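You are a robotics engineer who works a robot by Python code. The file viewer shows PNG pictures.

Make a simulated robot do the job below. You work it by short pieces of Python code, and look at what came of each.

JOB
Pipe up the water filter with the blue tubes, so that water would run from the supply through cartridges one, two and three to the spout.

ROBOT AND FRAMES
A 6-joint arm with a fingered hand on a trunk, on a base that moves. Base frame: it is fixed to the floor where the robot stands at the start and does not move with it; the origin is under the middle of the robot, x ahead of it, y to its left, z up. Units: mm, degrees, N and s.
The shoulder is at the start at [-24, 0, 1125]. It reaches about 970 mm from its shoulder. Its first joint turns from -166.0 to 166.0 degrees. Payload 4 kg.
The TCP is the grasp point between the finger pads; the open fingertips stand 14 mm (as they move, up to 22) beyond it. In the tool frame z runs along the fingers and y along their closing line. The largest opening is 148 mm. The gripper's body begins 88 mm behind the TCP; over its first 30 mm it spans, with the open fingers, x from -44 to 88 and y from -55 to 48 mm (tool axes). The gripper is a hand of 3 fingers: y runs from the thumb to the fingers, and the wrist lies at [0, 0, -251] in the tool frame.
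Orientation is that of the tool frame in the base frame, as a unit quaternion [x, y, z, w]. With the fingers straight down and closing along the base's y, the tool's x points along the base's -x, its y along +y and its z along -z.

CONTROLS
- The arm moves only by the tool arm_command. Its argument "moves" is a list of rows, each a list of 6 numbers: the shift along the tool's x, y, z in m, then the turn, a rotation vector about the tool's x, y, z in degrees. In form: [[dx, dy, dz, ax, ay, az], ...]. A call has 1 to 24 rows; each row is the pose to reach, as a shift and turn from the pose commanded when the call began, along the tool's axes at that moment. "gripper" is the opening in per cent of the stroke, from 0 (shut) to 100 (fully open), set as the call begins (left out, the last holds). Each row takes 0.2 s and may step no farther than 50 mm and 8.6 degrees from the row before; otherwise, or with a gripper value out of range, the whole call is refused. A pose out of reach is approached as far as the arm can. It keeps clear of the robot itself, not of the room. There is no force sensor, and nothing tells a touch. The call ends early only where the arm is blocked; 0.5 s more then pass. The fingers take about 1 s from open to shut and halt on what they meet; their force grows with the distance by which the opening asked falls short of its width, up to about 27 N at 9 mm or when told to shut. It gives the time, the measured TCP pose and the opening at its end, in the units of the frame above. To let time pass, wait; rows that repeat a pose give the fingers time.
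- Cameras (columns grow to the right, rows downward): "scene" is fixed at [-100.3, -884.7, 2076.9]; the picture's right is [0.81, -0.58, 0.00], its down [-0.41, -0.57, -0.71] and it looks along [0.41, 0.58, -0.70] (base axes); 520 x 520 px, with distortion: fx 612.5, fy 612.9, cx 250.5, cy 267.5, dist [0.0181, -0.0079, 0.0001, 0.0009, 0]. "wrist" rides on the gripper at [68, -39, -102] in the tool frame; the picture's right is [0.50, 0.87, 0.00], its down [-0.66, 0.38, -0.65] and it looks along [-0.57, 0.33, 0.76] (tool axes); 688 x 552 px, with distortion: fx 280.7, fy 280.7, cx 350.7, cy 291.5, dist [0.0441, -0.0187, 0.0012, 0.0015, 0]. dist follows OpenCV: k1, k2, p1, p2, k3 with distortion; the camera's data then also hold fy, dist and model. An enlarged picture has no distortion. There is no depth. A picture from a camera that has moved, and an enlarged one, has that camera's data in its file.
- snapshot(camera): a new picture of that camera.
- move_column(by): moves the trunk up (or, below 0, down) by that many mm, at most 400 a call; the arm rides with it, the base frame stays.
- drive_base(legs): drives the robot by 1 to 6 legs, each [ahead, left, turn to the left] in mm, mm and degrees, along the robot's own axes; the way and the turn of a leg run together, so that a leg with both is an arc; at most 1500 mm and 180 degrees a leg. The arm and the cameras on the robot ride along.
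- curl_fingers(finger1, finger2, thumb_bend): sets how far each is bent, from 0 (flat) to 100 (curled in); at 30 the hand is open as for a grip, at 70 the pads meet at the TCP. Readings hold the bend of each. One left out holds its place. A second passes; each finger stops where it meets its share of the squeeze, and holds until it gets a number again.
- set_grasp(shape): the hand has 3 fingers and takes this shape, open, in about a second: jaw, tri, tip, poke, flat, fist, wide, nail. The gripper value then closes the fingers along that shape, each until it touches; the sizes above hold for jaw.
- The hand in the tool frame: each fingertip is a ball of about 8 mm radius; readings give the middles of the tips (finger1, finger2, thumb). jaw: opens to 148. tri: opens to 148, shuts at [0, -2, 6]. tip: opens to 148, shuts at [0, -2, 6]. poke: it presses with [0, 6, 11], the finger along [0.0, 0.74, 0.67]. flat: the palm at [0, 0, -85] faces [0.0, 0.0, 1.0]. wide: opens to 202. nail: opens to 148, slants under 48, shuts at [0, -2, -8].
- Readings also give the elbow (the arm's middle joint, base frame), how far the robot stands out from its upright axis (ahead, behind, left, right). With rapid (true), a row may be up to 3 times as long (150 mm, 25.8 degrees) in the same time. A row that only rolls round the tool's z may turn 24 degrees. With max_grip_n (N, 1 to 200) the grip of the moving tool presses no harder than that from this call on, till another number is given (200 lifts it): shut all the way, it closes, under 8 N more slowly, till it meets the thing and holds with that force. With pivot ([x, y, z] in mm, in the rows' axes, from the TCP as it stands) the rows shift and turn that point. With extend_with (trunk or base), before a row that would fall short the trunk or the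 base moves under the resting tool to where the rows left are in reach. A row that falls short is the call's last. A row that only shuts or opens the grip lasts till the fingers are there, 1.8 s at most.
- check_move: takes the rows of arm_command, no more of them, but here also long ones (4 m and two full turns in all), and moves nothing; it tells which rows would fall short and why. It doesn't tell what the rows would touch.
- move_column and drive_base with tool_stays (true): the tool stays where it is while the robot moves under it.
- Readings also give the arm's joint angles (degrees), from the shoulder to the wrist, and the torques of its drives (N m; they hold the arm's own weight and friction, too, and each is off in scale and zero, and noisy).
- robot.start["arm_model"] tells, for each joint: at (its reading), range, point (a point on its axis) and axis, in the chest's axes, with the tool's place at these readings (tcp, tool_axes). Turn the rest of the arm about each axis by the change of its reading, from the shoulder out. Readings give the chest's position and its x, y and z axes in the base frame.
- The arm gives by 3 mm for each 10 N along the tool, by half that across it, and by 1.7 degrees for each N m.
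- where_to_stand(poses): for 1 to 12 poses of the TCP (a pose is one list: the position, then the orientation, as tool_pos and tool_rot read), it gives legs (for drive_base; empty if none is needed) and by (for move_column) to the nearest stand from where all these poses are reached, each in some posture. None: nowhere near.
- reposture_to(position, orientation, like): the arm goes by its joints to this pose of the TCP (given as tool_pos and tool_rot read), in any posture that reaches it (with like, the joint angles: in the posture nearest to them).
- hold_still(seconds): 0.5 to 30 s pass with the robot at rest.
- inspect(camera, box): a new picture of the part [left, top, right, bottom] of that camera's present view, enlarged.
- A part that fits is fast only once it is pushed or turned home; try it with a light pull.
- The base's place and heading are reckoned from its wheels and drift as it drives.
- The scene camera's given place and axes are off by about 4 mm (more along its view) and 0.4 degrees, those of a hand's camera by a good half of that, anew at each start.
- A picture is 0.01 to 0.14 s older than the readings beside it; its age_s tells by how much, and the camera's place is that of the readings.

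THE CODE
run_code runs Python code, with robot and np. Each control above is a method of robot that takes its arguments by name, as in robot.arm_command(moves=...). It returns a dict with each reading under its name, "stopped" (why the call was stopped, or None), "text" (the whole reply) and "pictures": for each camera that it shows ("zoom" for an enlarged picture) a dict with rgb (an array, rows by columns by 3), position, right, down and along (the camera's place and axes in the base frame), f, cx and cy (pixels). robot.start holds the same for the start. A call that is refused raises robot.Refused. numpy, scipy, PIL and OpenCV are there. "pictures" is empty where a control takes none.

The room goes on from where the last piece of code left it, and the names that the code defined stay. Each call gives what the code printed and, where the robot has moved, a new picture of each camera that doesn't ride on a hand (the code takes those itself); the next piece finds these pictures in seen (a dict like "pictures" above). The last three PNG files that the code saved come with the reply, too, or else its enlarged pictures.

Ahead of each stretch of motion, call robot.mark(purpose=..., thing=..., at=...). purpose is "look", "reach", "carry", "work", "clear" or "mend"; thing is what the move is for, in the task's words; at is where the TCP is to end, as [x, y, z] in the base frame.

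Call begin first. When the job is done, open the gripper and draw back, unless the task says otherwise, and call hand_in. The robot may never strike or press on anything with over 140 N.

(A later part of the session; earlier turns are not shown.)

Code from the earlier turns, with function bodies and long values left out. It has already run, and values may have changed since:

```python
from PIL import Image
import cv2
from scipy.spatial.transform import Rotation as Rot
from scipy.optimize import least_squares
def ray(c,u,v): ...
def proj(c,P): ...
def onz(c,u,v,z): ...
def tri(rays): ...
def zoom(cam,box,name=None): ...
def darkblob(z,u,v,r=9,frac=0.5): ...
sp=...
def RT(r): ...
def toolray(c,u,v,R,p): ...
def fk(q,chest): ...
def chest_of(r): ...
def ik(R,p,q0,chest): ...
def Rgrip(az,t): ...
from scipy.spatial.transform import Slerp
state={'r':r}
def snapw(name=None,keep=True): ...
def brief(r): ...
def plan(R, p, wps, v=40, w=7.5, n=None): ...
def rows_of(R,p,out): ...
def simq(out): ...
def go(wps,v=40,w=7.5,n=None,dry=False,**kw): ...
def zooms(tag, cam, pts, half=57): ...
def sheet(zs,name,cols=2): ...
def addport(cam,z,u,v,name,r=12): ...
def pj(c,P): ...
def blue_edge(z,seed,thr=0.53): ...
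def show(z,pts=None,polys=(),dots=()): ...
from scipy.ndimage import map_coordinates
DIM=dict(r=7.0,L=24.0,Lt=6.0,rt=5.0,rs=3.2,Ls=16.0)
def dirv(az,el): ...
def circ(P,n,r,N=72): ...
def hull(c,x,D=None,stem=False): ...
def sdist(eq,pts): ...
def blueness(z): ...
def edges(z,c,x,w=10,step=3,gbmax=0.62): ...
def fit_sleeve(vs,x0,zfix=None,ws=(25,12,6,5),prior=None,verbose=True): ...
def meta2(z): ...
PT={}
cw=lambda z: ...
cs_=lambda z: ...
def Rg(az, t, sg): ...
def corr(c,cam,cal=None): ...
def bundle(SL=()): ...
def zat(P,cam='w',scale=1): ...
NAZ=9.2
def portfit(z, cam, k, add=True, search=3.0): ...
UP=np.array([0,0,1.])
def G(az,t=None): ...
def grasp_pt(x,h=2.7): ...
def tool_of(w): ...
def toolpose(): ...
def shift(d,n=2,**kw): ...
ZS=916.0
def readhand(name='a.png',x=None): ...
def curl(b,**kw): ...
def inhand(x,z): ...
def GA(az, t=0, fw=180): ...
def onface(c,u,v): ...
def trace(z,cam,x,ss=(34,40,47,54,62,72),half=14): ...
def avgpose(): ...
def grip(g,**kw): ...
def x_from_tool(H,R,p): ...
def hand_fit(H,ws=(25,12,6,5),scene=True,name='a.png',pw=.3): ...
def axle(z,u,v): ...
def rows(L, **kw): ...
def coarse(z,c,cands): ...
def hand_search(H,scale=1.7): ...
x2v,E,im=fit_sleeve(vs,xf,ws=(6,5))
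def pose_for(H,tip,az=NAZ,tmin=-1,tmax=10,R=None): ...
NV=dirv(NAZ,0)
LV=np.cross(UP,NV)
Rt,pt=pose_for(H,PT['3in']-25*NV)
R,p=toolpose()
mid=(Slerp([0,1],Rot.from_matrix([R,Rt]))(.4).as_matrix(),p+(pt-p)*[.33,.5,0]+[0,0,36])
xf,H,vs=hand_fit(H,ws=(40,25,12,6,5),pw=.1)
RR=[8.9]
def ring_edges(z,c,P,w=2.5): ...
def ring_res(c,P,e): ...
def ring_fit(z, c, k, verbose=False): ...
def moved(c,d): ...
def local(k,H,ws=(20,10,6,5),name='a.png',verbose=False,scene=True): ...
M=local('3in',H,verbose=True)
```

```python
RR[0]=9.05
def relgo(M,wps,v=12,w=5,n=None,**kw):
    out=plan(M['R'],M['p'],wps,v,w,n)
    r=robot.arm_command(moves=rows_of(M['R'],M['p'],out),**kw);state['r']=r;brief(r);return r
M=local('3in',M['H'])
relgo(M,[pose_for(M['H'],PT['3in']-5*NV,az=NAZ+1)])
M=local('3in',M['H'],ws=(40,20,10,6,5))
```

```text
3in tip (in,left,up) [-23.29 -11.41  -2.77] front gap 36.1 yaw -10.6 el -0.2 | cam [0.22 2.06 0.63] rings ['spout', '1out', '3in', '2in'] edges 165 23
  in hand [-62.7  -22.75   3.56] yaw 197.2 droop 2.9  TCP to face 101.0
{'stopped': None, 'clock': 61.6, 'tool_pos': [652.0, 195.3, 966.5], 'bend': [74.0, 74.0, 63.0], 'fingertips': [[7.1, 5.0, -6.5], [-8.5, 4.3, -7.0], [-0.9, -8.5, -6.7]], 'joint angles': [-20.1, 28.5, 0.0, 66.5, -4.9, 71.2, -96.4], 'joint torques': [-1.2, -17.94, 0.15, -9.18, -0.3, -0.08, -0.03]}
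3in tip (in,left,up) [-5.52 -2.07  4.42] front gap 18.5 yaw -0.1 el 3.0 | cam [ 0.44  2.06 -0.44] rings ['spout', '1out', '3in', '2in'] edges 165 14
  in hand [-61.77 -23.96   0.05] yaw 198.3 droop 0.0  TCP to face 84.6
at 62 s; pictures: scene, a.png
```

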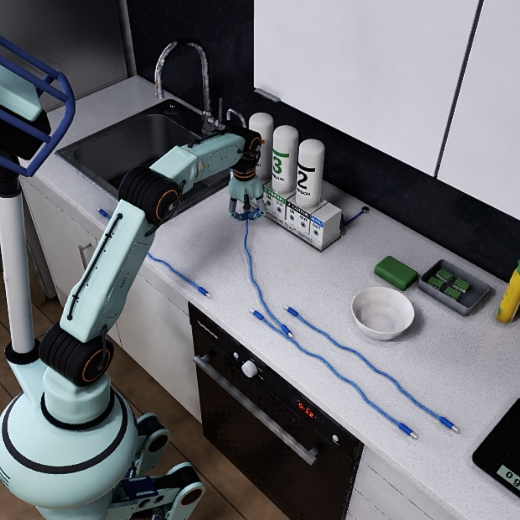

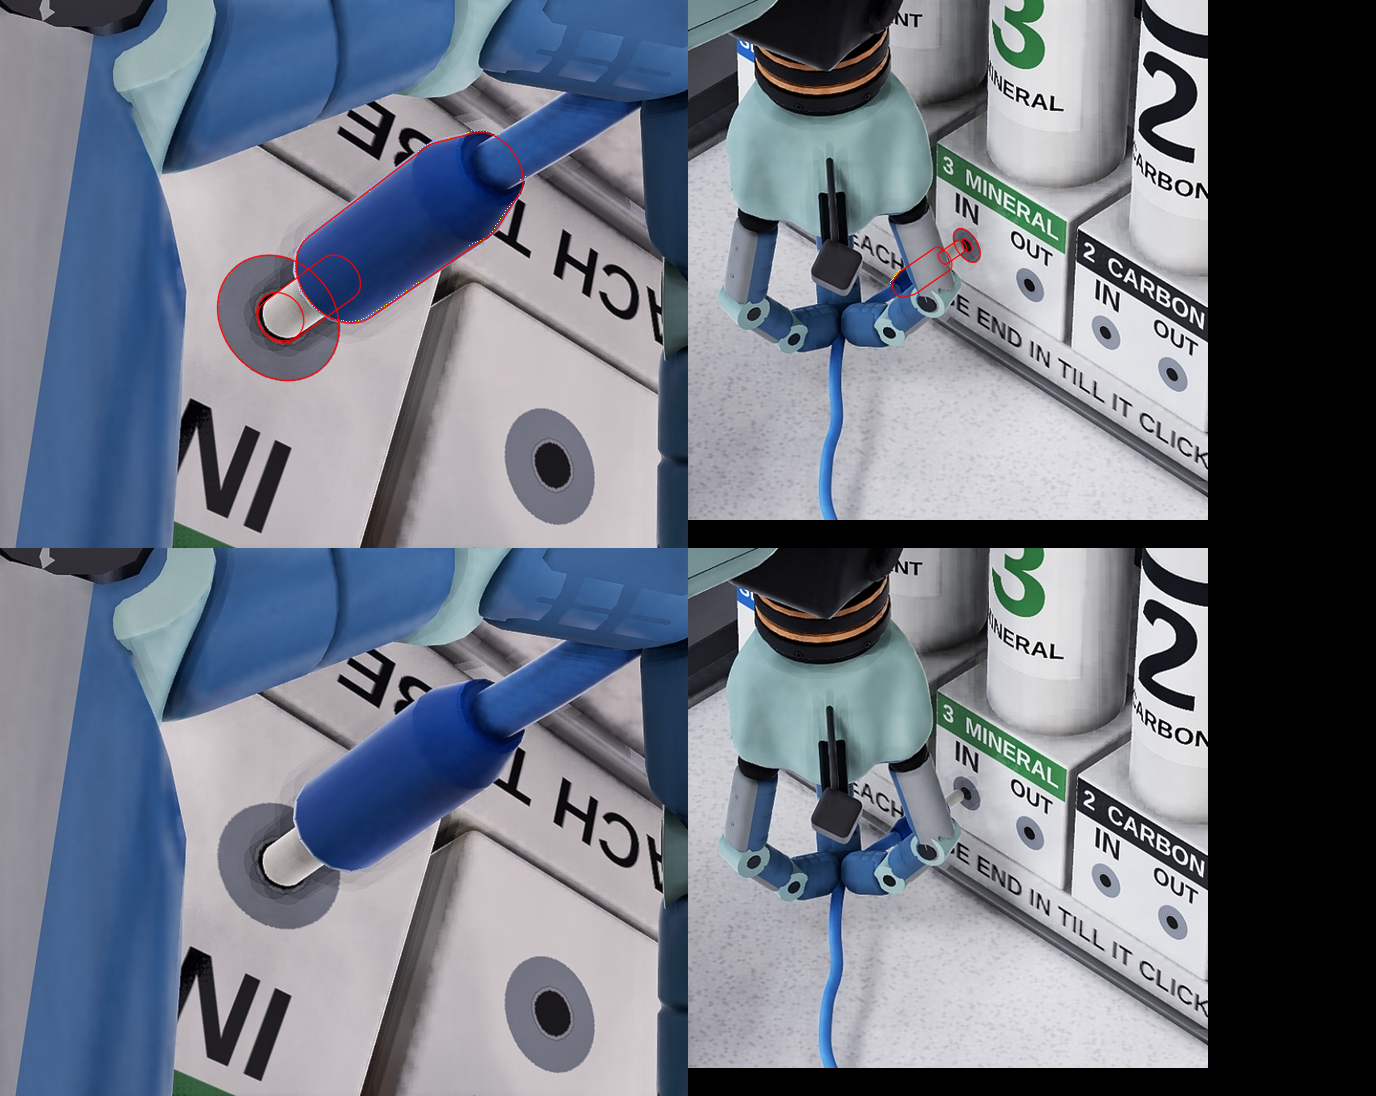

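```python
def nudge(M,d,n=2,**kw):  # d: (in,left,up)
    D=d[0]*NV+d[1]*LV+d[2]*UP
    r=robot.arm_command(moves=[[*map(float,M['R'].T@D*(i+1)/n/1000),0,0,0] for i in range(n)],**kw);state['r']=r;brief(r);return r
nudge(M,np.array([-2.5,0,0])-M['e'],3)
M=local('3in',M['H'])
```

```text
{'stopped': None, 'clock': 62.7, 'tool_pos': [653.5, 196.5, 961.9], 'bend': [74.0, 74.0, 63.0], 'fingertips': [[7.1, 5.0, -6.5], [-8.5, 4.3, -7.0], [-0.9, -8.5, -6.7]], 'joint angles': [-20.1, 29.0, 0.0, 66.4, -4.9, 70.9, -96.2], 'joint torques': [-1.53, -18.48, 0.18, -8.71, -0.21, -0.2, 0.03]}
3in tip (in,left,up) [-3.49 -1.03 -0.17] front gap 16.5 yaw -0.2 el 3.1 | cam [-0.51  1.96  0.5 ] rings ['spout', '1out', '3in', '2in'] edges 169 13
  in hand [-61.82 -23.98   0.06] yaw 198.4 droop -0.1  TCP to face 82.6
at 63 s; pictures: scene, a.png
```

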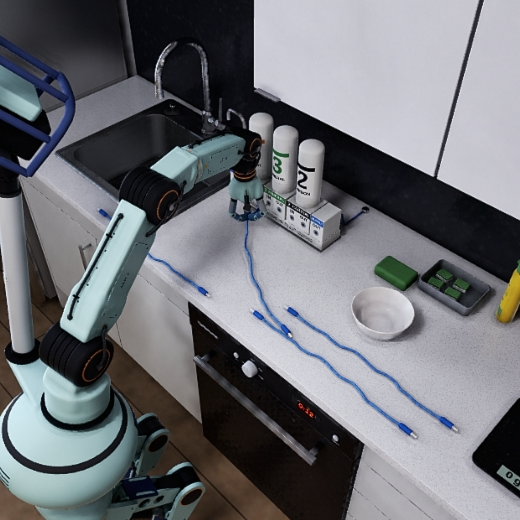

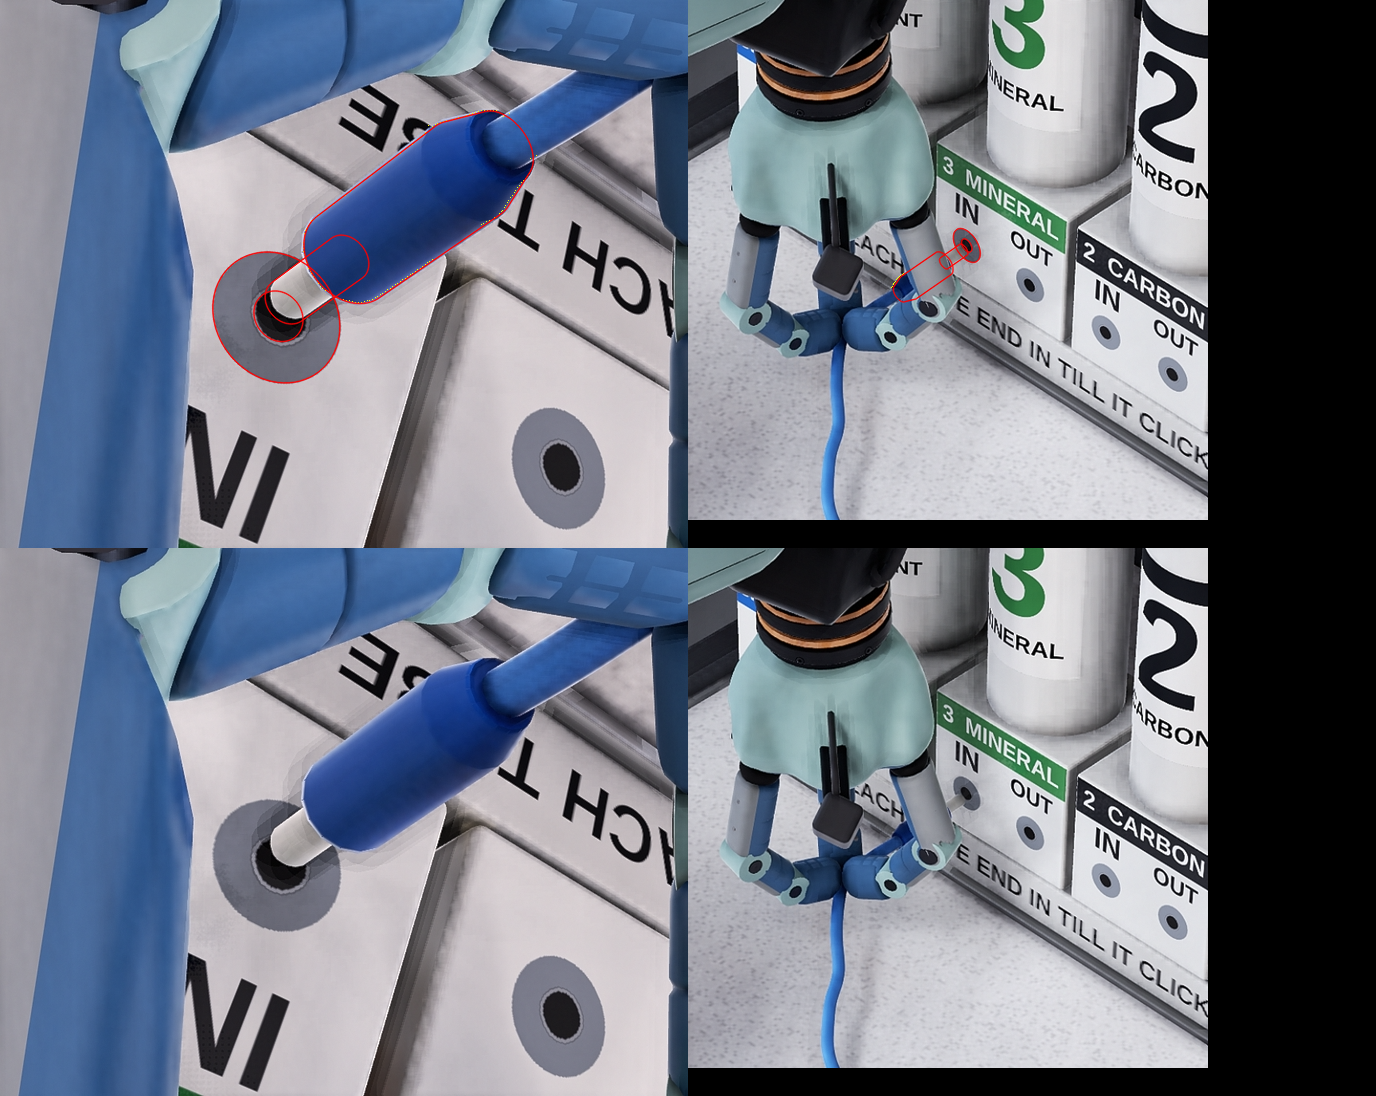

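```python
def path(M,L,**kw):  # L: (in,left,up) offsets from the commanded pose
    r=robot.arm_command(moves=[[*map(float,M['R'].T@(d[0]*NV+d[1]*LV+d[2]*UP)/1000),0,0,0] for d in L],**kw);state['r']=r;brief(r);return r
robot.mark(purpose='work',thing='blue tube',at=list(map(float,M['p']+16.5*NV)))
path(M,[(1,1.3,.2),(2.5,1.3,.2),(4.5,1.3,.2),(6.5,1.3,.5),(8.5,1.3,1.2)])
M=local('3in',M['H'])
```

```text
{'stopped': None, 'clock': 64.2, 'tool_pos': [661.7, 198.9, 964.0], 'bend': [74.0, 74.0, 63.0], 'fingertips': [[7.1, 5.0, -6.5], [-8.5, 4.3, -7.0], [-0.9, -8.5, -6.7]], 'joint angles': [-20.1, 30.5, 0.0, 63.4, -4.8, 72.4, -96.4], 'joint torques': [-1.52, -19.24, 0.03, -8.93, -0.28, -0.35, 0.01]}
3in tip (in,left,up) [ 4.47  0.92 -1.2 ] front gap 8.5 yaw 0.4 el 0.6 | cam [-1.07  0.93  0.46] rings ['spout', '1out', '3in', '2in'] edges 168 14
  in hand [-61.97 -23.38   2.68] yaw 197.8 droop 2.5  TCP to face 74.7
at 64 s; pictures: scene, a.png
```

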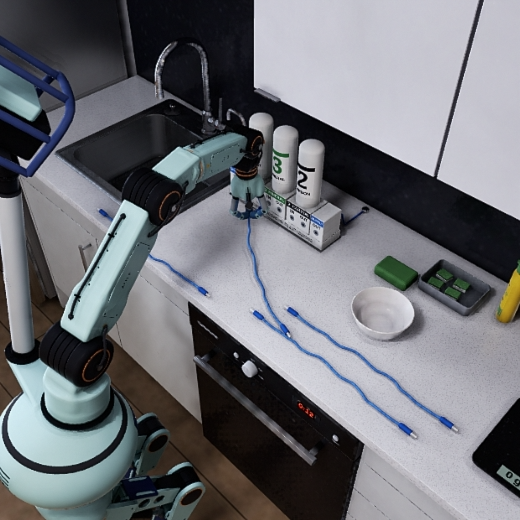

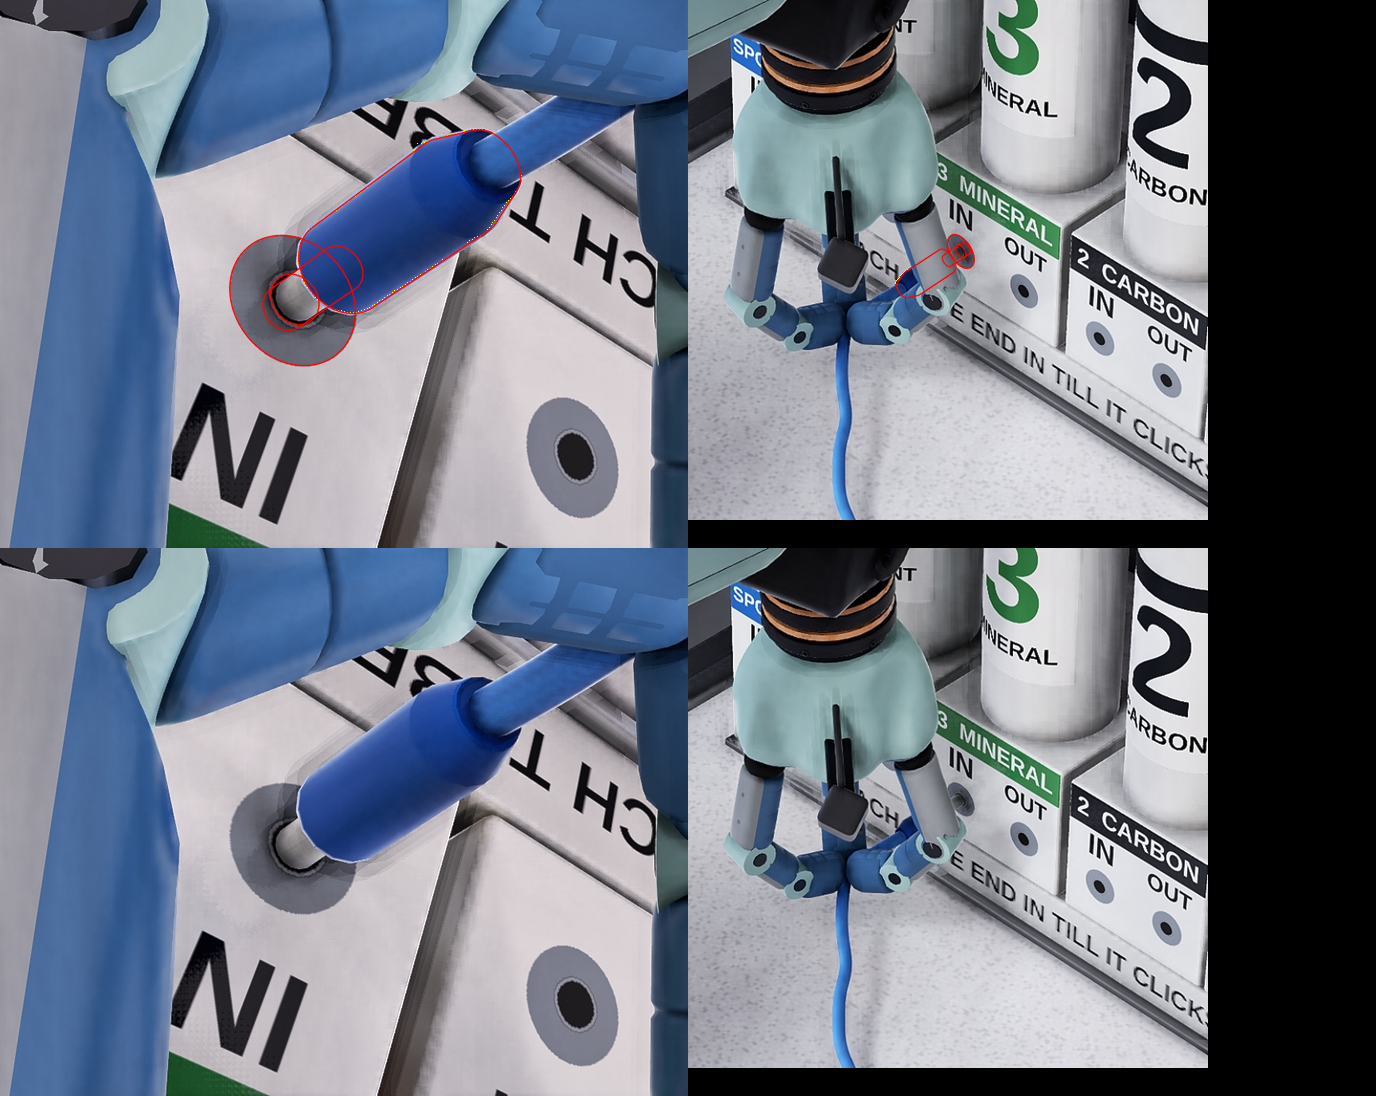

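```python
path(M,[(2,0,0),(4,0,0),(6,0,0),(8,0,0),(9.5,0,0)])
M=local('3in',M['H'])
```

```text
{'stopped': None, 'clock': 65.5, 'tool_pos': [668.3, 202.5, 963.2], 'bend': [74.0, 74.0, 63.0], 'fingertips': [[7.1, 5.0, -6.5], [-6.7, 3.5, -6.3], [-0.9, -8.5, -6.7]], 'joint angles': [-20.1, 32.2, 0.0, 60.5, -4.8, 73.6, -96.5], 'joint torques': [-0.78, -19.87, 0.34, -11.93, -0.83, -2.21, 0.01]}
3in tip (in,left,up) [10.26  0.85 -1.21] front gap 2.7 yaw -1.1 el 1.0 | cam [-0.49  1.24 -0.21] rings ['spout', '1out', '3in', '2in'] edges 168 17
  in hand [-59.94 -24.01   1.5 ] yaw 199.2 droop 2.1  TCP to face 67.2
at 66 s; pictures: scene, a.png
```

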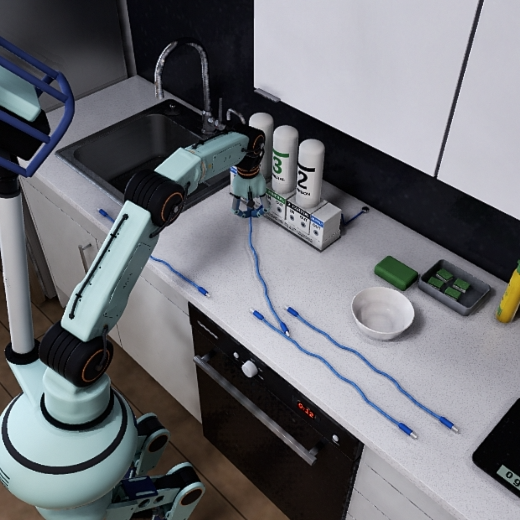

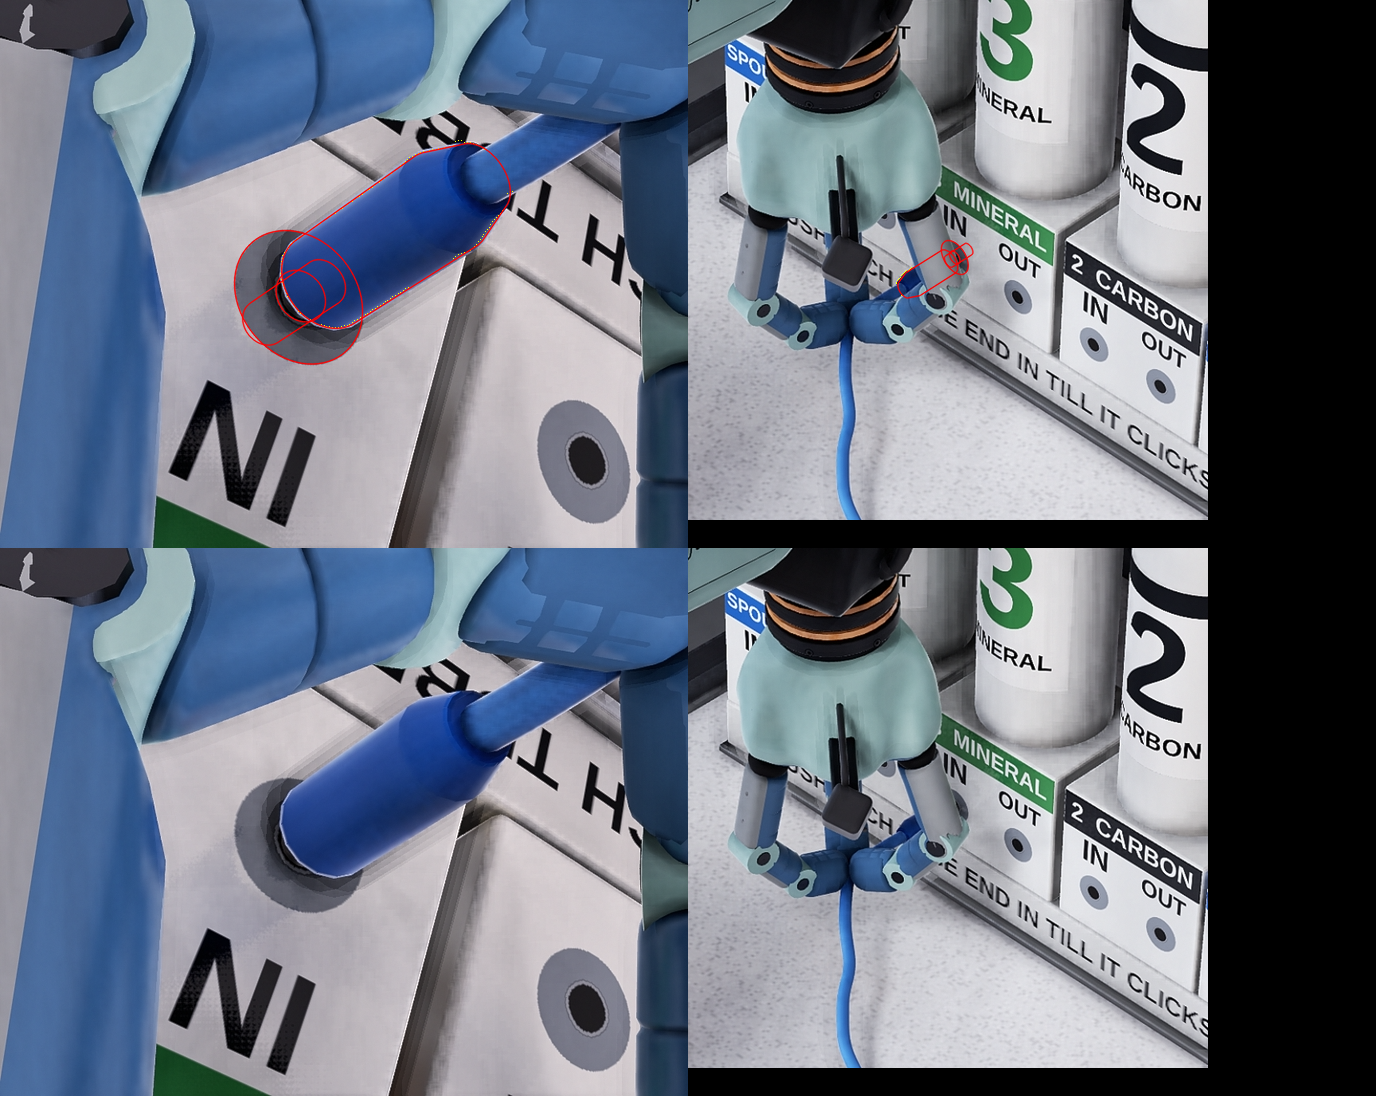

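```python
def gap_on_axis(M,k,z=None):
    z=z or M['zw'];c=corr(meta2(z),'w');f=ring_fit(z,c,k);P=f[0] if f else PT[k]
    x=M['x'].copy();e=edges(z,moved(c,PT[k]-P),x,8)
    X=lambda y:np.r_[P+DIM['Ls']*0*NV-y[0]*dirv(y[1],y[2]),y[1],y[2]]
    s=least_squares(lambda y:sdist(hull(c,X(y))[1],e),[3,NAZ,0],loss='soft_l1',f_scale=.7)
    print('on-axis gap %.1f yaw %.1f el %.1f'%(s.x[0],s.x[1]-NAZ,s.x[2]),'res',s.fun.mean().round(2),s.fun.std().round(2),'ring',bool(f));return s.x[0]
gap_on_axis(M,'3in')
path(M,[(1.5,0,0),(3,0,0),(4,0,0)])
M=local('3in',M['H']);gap_on_axis(M,'3in');
```

```text
on-axis gap 5.0 yaw -0.4 el -0.8 res -1.53 1.44 ring True
{'stopped': None, 'clock': 66.4, 'tool_pos': [671.1, 200.8, 962.6], 'bend': [74.0, 74.0, 63.0], 'fingertips': [[7.1, 5.0, -6.5], [-6.7, 3.5, -6.3], [0.0, -9.7, -6.6]], 'joint angles': [-19.9, 32.9, 0.0, 59.2, -4.7, 74.3, -96.7], 'joint torques': [0.47, -19.78, 0.16, -14.69, -1.15, -3.63, -0.05]}
3in tip (in,left,up) [11.95  1.12 -1.3 ] front gap 1.0 yaw -1.2 el 1.3 | cam [-2.3   2.11 -0.35] rings ['spout', '1out', '2in'] edges 162 20
  in hand [-59.29 -22.79   1.54] yaw 199.2 droop 1.7  TCP to face 64.5
on-axis gap 1.7 yaw -0.3 el 1.3 res 0.46 3.4 ring False
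at 66 s; pictures: scene, a.png
```

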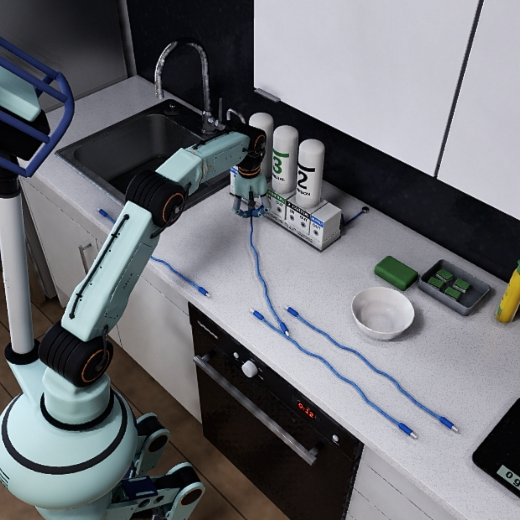

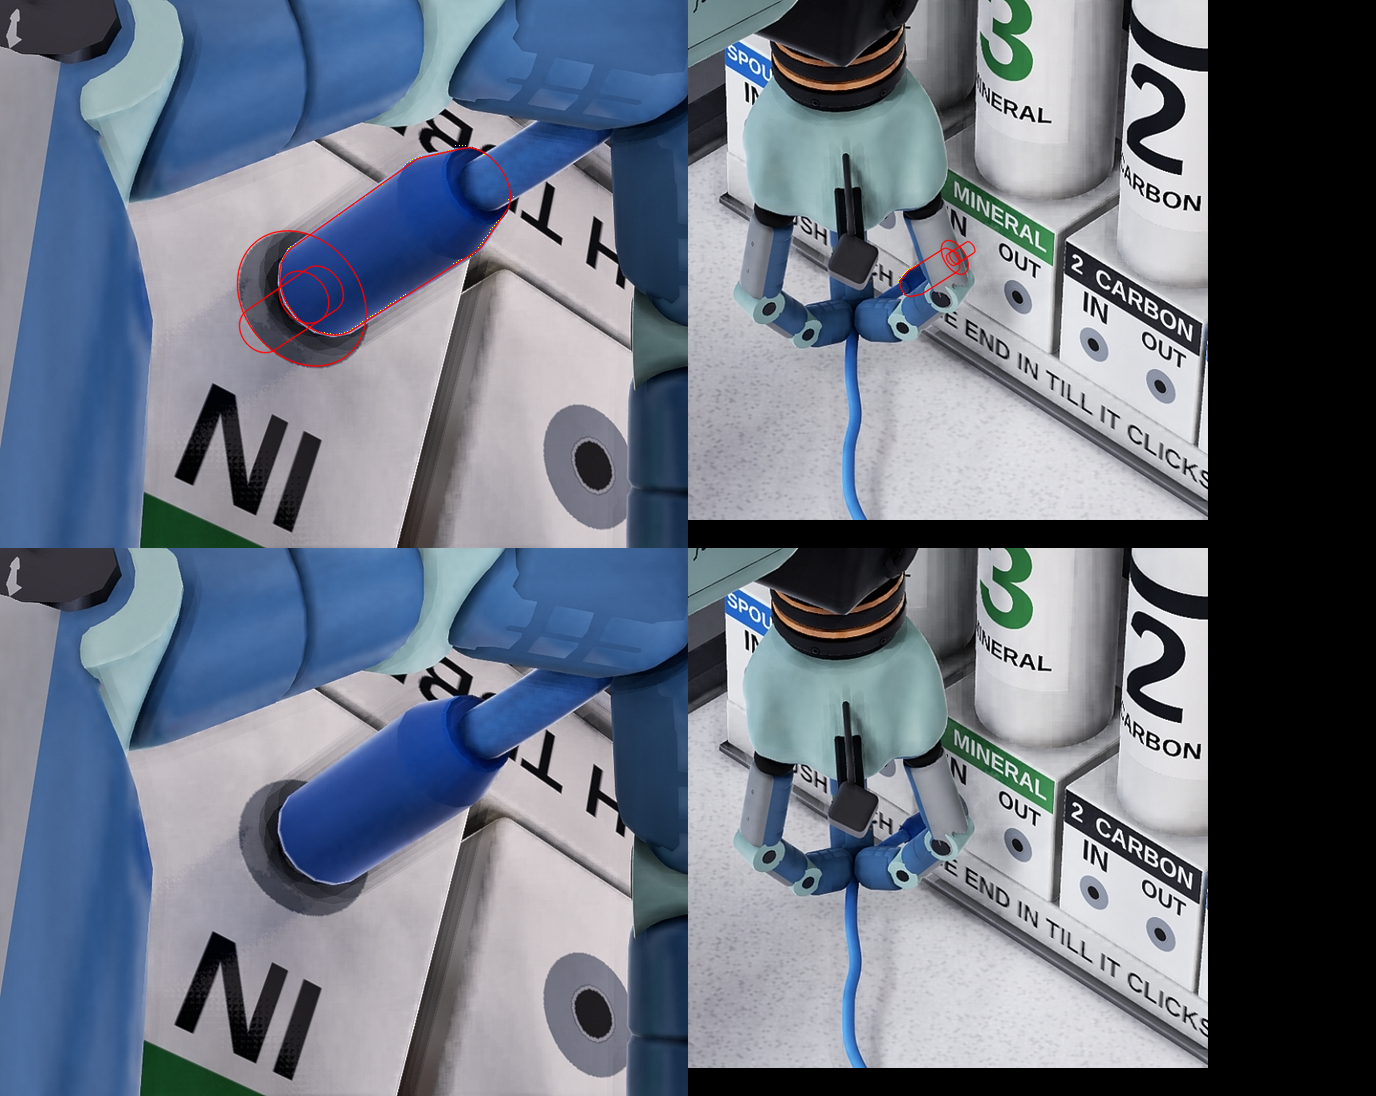

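```python
path(M,[(1.5,0,0),(3,0,0),(4,0,0)])
M=local('3in',M['H'])
```

```text
{'stopped': None, 'clock': 67.4, 'tool_pos': [675.8, 202.5, 963.3], 'bend': [74.0, 74.0, 63.0], 'fingertips': [[7.1, 5.0, -6.5], [-6.8, 5.1, -7.5], [0.0, -9.7, -6.6]], 'joint angles': [-19.8, 33.8, 0.0, 57.6, -4.7, 75.0, -96.8], 'joint torques': [0.75, -20.15, 0.46, -14.46, -1.11, -3.54, -0.06]}
3in tip (in,left,up) [16.06  0.01  0.41] front gap -3.1 yaw -2.9 el 3.8 | cam [-0.99  2.28 -0.35] rings ['spout', '1in', '1out', '2in'] edges 139 20
  in hand [-58.9  -23.16   0.84] yaw 201.0 droop -0.7  TCP to face 60.0
at 67 s; pictures: scene, a.png
```

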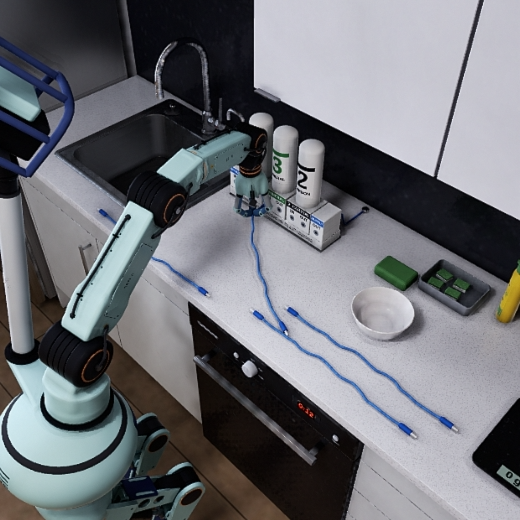

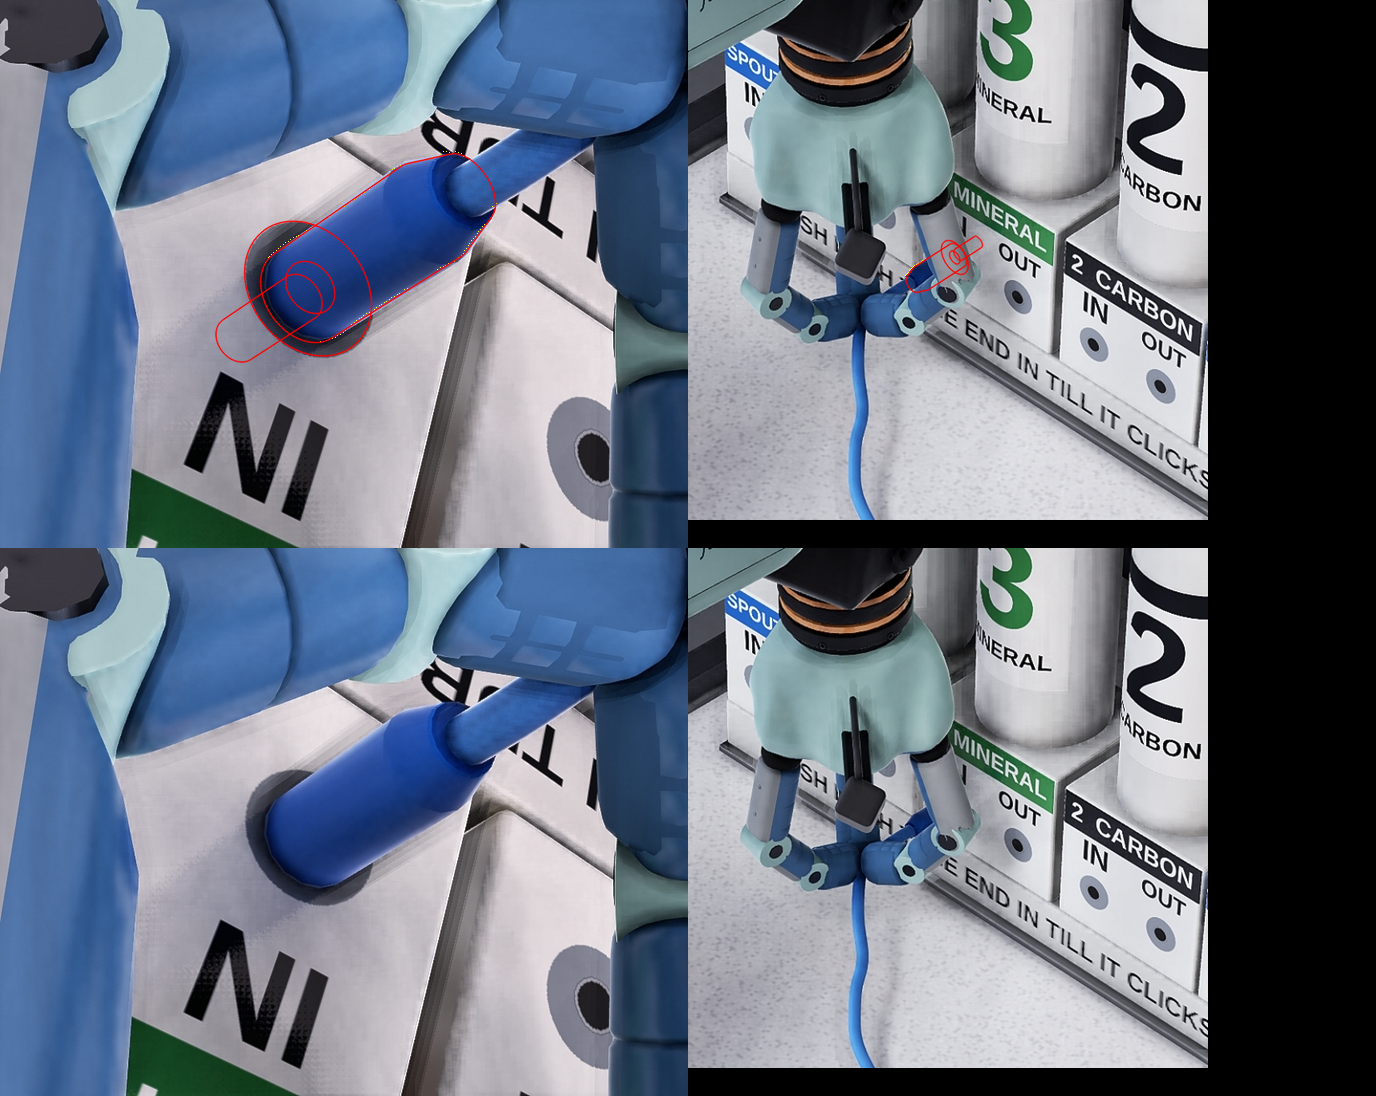

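```python
Mhome=M
path(M,[(-3,0,0),(-6,0,0),(-8,0,0),(-9.5,0,0)])
M=local('3in',M['H'])
```

```text
{'stopped': None, 'clock': 68.6, 'tool_pos': [672.1, 201.4, 963.2], 'bend': [74.0, 74.0, 63.0], 'fingertips': [[7.1, 5.0, -6.5], [-6.6, 3.7, -6.9], [0.0, -9.7, -6.6]], 'joint angles': [-20.0, 32.4, 0.0, 60.0, -4.8, 73.8, -96.6], 'joint torques': [-1.43, -18.79, 0.19, -8.66, -0.15, 0.93, -0.02]}
3in tip (in,left,up) [15.72  0.    0.6 ] front gap -2.8 yaw -2.4 el 4.5 | cam [-0.96  2.14 -0.84] rings ['spout', '1in', '1out', '2in'] edges 141 14
  in hand [-62.46 -24.52   1.29] yaw 200.5 droop -1.2  TCP to face 64.2
at 69 s; pictures: scene, a.png
```

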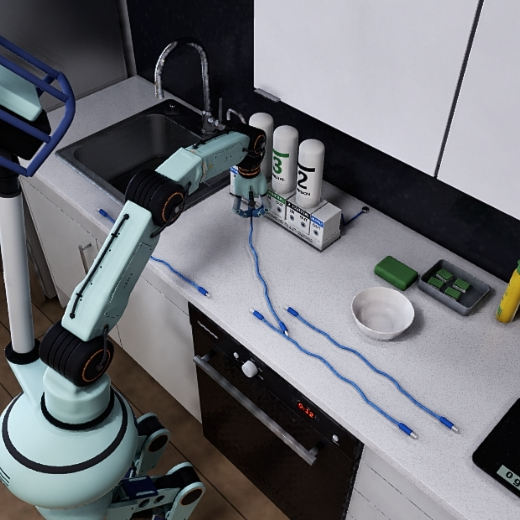

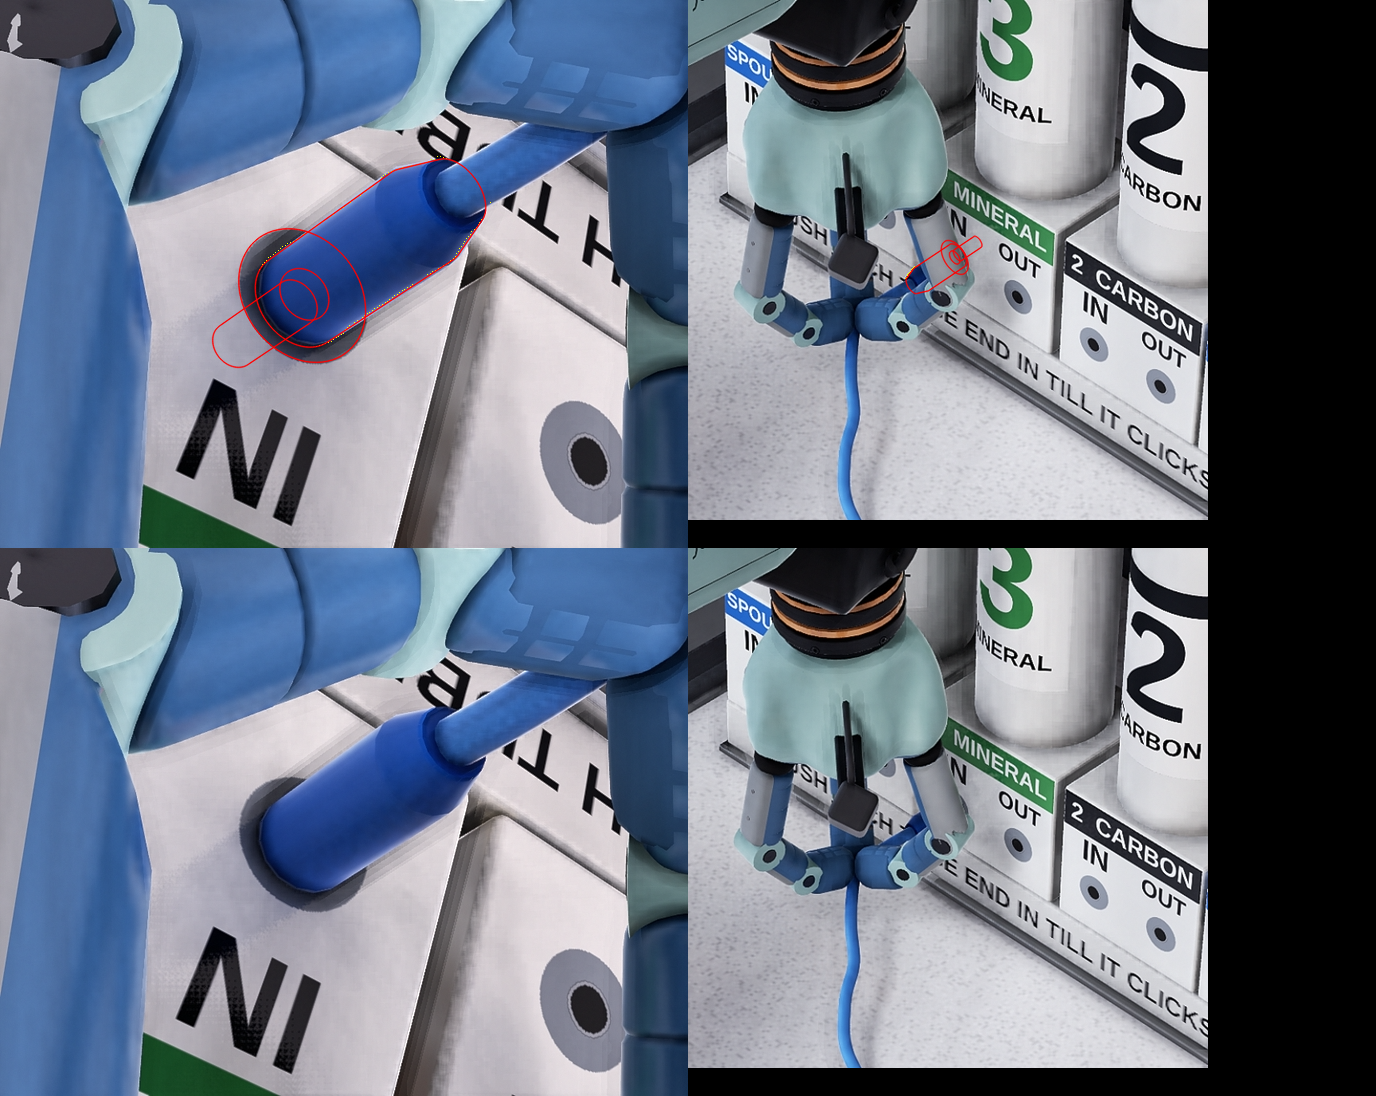

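```python
zs=zoom('scene',[228,270,315,357],'a.png');c=corr(meta2(zs),'s')
print(onz(c,360,385,ZS))
zs2=zoom('scene',[190,190,370,370],'b.png')
```

```text
[ 510.63 -175.21  916.  ]
at 69 s; pictures: a.png, b.png
```

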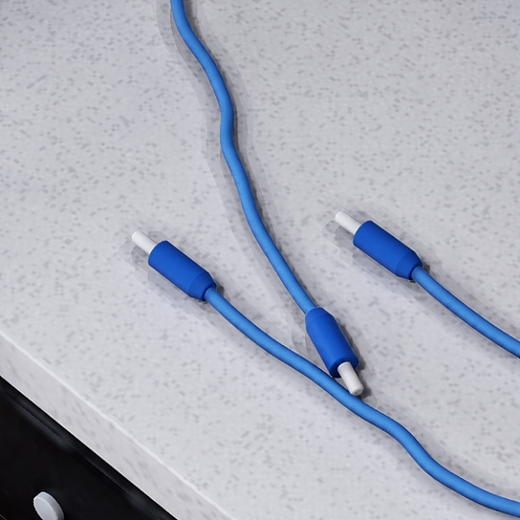

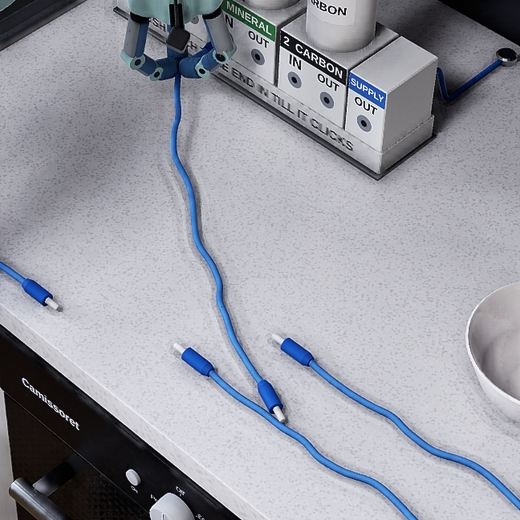

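```python
robot.mark(purpose='clear',thing='blue tube',at=list(map(float,M['p']-12*NV+28*UP)))
path(M,[(2,0,0),(2,0,0),(2,0,1),(1,0,7),(-4,0,18),(-12,0,28)],gripper=15)
def centreline(z,cam,x,smax=200,step=6):
    # follow the tube on the counter from the sleeve's rear
    c=corr(meta2(z),cam);bl=blueness(z);d=-dirv(x[3],0);P=np.array(x[:3])+33*d;s=33;out=[(0,np.array(x[:3])),(s,P.copy())]
    while s<smax:
        l=np.cross(UP,d);t=np.arange(-6.5,6.51,.1);Q=P+step*d+np.outer(t,l);Q[:,2]=ZS-3.3*np.clip((s+step-30)/55,0,1)**1.3
        q=pj(c,Q);b=np.clip(map_coordinates(bl,[q[:,1],q[:,0]],order=1)-.25,0,.2)
        if b.sum()<4: break
        Pn=(Q*b[:,None]).sum(0)/b.sum();dn=Pn-P;dn[2]=0;s+=np.linalg.norm(Pn-P);d=.4*d+.6*dn/np.linalg.norm(dn);d/=np.linalg.norm(d);P=Pn;out.append((s,P.copy()))
    return np.array([o[0] for o in out]),np.array([o[1] for o in out])
def at_s(CL,s,h=14):
    f=lambda s:np.array([np.interp(s,CL[0],CL[1][:,i]) for i in range(3)]);d=f(s-h)-f(s+h)
    return (f(s-h)+2*f(s)+f(s+h))/4,np.degrees(np.arctan2(d[1],d[0]))
def find_end(x0,smax=120,scale=1.2,name='a.png',ws=(25,16,10,8)):
    x0=np.array(x0,float);z=zat(x0[:3]-smax*.4*dirv(x0[3],0),'s',scale)
    x,E,im=fit_sleeve([('s',z)],x0,zfix=ZS,ws=ws);CL=centreline(z,'s',x,smax);c=corr(meta2(z),'s')
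    Image.fromarray(show(z,None,[hull(c,x)[0],hull(c,x,stem=True)[0]],pj(c,CL[1]))).save(name);return x,CL,z
P=onz(c,345,365,ZS);P2=onz(c,315,315,ZS);az=np.degrees(np.arctan2(*(P-P2)[[1,0]]));print(P,az)
xBR,CL,z=find_end([*P,az,0],180,1.2)
for s in (63,110,125,140): print(s,*at_s(CL,s))
zs2=zoom('scene',[190,190,370,370],'b.png')
```

```text
{'stopped': None, 'clock': 70.3, 'tool_pos': [656.8, 197.2, 992.0], 'bend': [69.0, 70.0, 57.0], 'fingertips': [[16.8, 10.3, -8.1], [-16.3, 10.4, -7.9], [0.6, -19.5, -8.0]], 'joint angles': [-20.4, 29.1, 0.0, 61.1, -4.8, 75.9, -96.4], 'joint torques': [-1.18, -18.39, 0.09, -9.78, -0.22, 0.05, -0.05]}
[ 512.03 -163.43  916.  ] -102.18800253748131
sleeve [ 511.38 -164.75  916.   -103.4    -0.  ] [(80, 0.61, 0.25)]
63 [ 524.19 -103.22  914.27] -103.07127029285411
110 [538.27 -58.53 912.7 ] -111.12621447414304
125 [543.72 -44.58 912.7 ] -111.6316894572821
140 [550.2  -31.18 912.7 ] -120.09403242052899
at 70 s; pictures: scene, a.png, b.png
```

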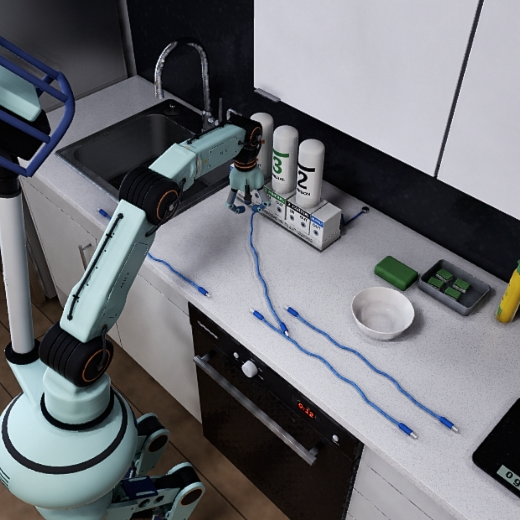

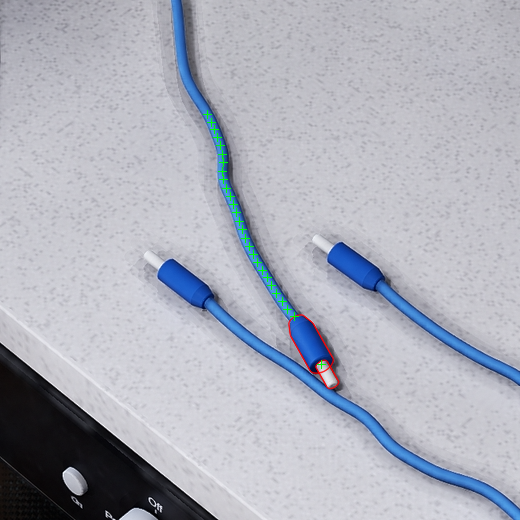

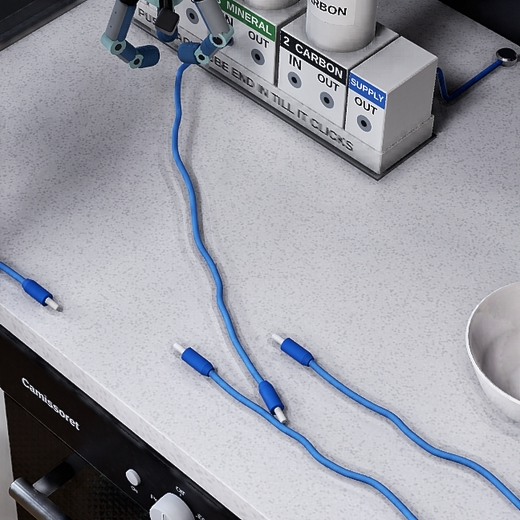

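```python
CMD=list(avgpose())
def fuse(g=.35):
    R,p=avgpose();e=p-CMD[1];CMD[1]=CMD[1]+g*e
    er=Rot.from_matrix(R@CMD[0].T).as_rotvec();CMD[0]=Rot.from_rotvec(g*er).as_matrix()@CMD[0];return e
def send(out,free=True,**kw):
    for i in range(0,len(out),24):
        r=robot.arm_command(moves=rows_of(*CMD,out[i:i+24]),**kw);state['r']=r
        CMD[:]=[a.copy() for a in out[min(i+23,len(out)-1)]]
        if r['stopped']: print('STOPPED',r['stopped']);CMD[:]=avgpose();break
    brief(r);e=fuse(.35 if free else 0);print('cmd',CMD[1],'reading-cmd',e,'opening',r['opening']);return r
def move(wps,v=40,w=7.5,n=None,dry=False,free=True,**kw):
    out=plan(*CMD,wps,v,w,n)
    if dry:
        Q=simq(out);print(len(out),'rows; q min',Q.min(0).round(0),'max',Q.max(0).round(0),'end',Q[-1].round(0))
        print(robot.check_move(moves=rows_of(*CMD,out)[-24:])['text']);return out
    return send(out,free,**kw)
def offs(L,free=True,**kw): return send([(CMD[0],CMD[1]+np.array(d,float)) for d in L],free,**kw)
def path(M,L,free=False,**kw): return offs([d[0]*NV+d[1]*LV+d[2]*UP for d in L],free,**kw)
def grip(g,**kw): return offs([[0,0,0]],False,gripper=g,**kw)
ZC=909.6
def pickpose(P,az,fw):
    R=GA(az,0,fw);lone=R@dirv({180:270,120:30}[fw],0);p=np.array(P)-4.0*lone;p[2]=ZC;return R,p
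def turn_wps(Rt,pts,sign):
    # waypoints that turn the tool about the vertical in the given sense; pts: (fraction of the turn, position)
    a0=np.degrees(np.arctan2(CMD[0][1,0],CMD[0][0,0]));a1=np.degrees(np.arctan2(Rt[1,0],Rt[0,0]));d=((a1-a0)*sign)%360*sign
    Rz=lambda a:Rot.from_rotvec([0,0,np.radians(a)]).as_matrix();sl=Slerp([0,1],Rot.from_matrix([CMD[0],Rz(-d)@Rt]))
    return [(Rz(d*f)@sl(f).as_matrix(),np.array(p,float)) for f,p in pts]
P,az=at_s(CL,120);Rt,pt=pickpose(P,az,120)
W=turn_wps(Rt,[(.35,[600,130,992]),(.8,pt+[5,25,55]),(1,pt+[0,0,22]),(1,pt)],-1)
out=move(W,v=30,w=8.2,dry=True)
```

```text
27 rows; q min [-20.   9.   0.  63.  -6.  53. -93.   0.] max [  7.  28.   0. 104.   2.  75.  73.   0.] end [  7.  12.   0. 104.   2.  53.  73.   0.]
would fall short: row 21, 22, 23, 24 (row 21: joint 6 at its end (1 is at the shoulder); short by 5.0 mm and 126.0 degrees; another posture of the arm reaches the last pose; with extend_with the robot looks for a place from which the rows are in reach)
fingertips at the last pose, as now bent (base frame): [[558.0, -54.0, 916.0], [526.0, -60.0, 915.0], [537.0, -29.0, 916.0]]
at 70 s; pictures: scene
```

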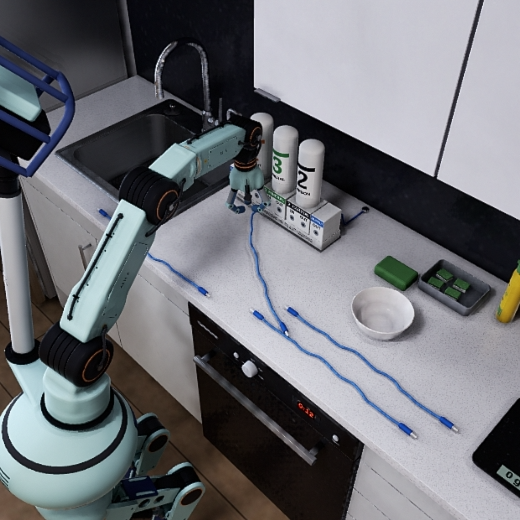

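```python
W=turn_wps(Rt,[(.35,[600,130,992]),(.85,pt+[3,12,48]),(1,pt+[0,0,18]),(1,pt)],-1)
robot.mark(purpose='reach',thing='blue tube',at=list(map(float,pt)))
move(W[:2],v=30,w=8.2)
move(W[2:],v=14,w=8,free=False)
z=zoom('wrist',[250,200,450,360],'a.png');zs=zat(pt+UP*20,'s');Image.fromarray(zs['rgb']).save('b.png')
```

```text
{'stopped': None, 'clock': 75.2, 'tool_pos': [544.1, -36.4, 955.8], 'bend': [69.0, 70.0, 57.0], 'fingertips': [[16.8, 10.3, -8.1], [-16.3, 10.4, -7.9], [0.6, -19.5, -8.0]], 'joint angles': [5.0, 9.3, 0.0, 99.1, 1.2, 60.7, 45.4], 'joint torques': [-0.06, -12.99, 0.18, -9.24, -0.31, 0.01, -0.11]}
cmd [541.81 -36.16 956.92] reading-cmd [ 2.1  -1.05 -1.95] opening 22.9
{'stopped': None, 'clock': 77.1, 'tool_pos': [540.4, -46.7, 908.4], 'bend': [70.0, 70.0, 57.0], 'fingertips': [[16.3, 10.3, -9.2], [-15.7, 9.0, -9.2], [-0.1, -18.7, -9.0]], 'joint angles': [6.2, 11.9, 0.0, 103.6, 1.5, 53.2, 73.7], 'joint torques': [0.33, -12.67, 0.62, -6.33, 0.0, 0.11, -0.09]}
cmd [538.08 -47.79 909.6 ] reading-cmd [ 0.35  0.38 -0.96] opening 23.3
at 77 s; pictures: scene, a.png, b.png
```

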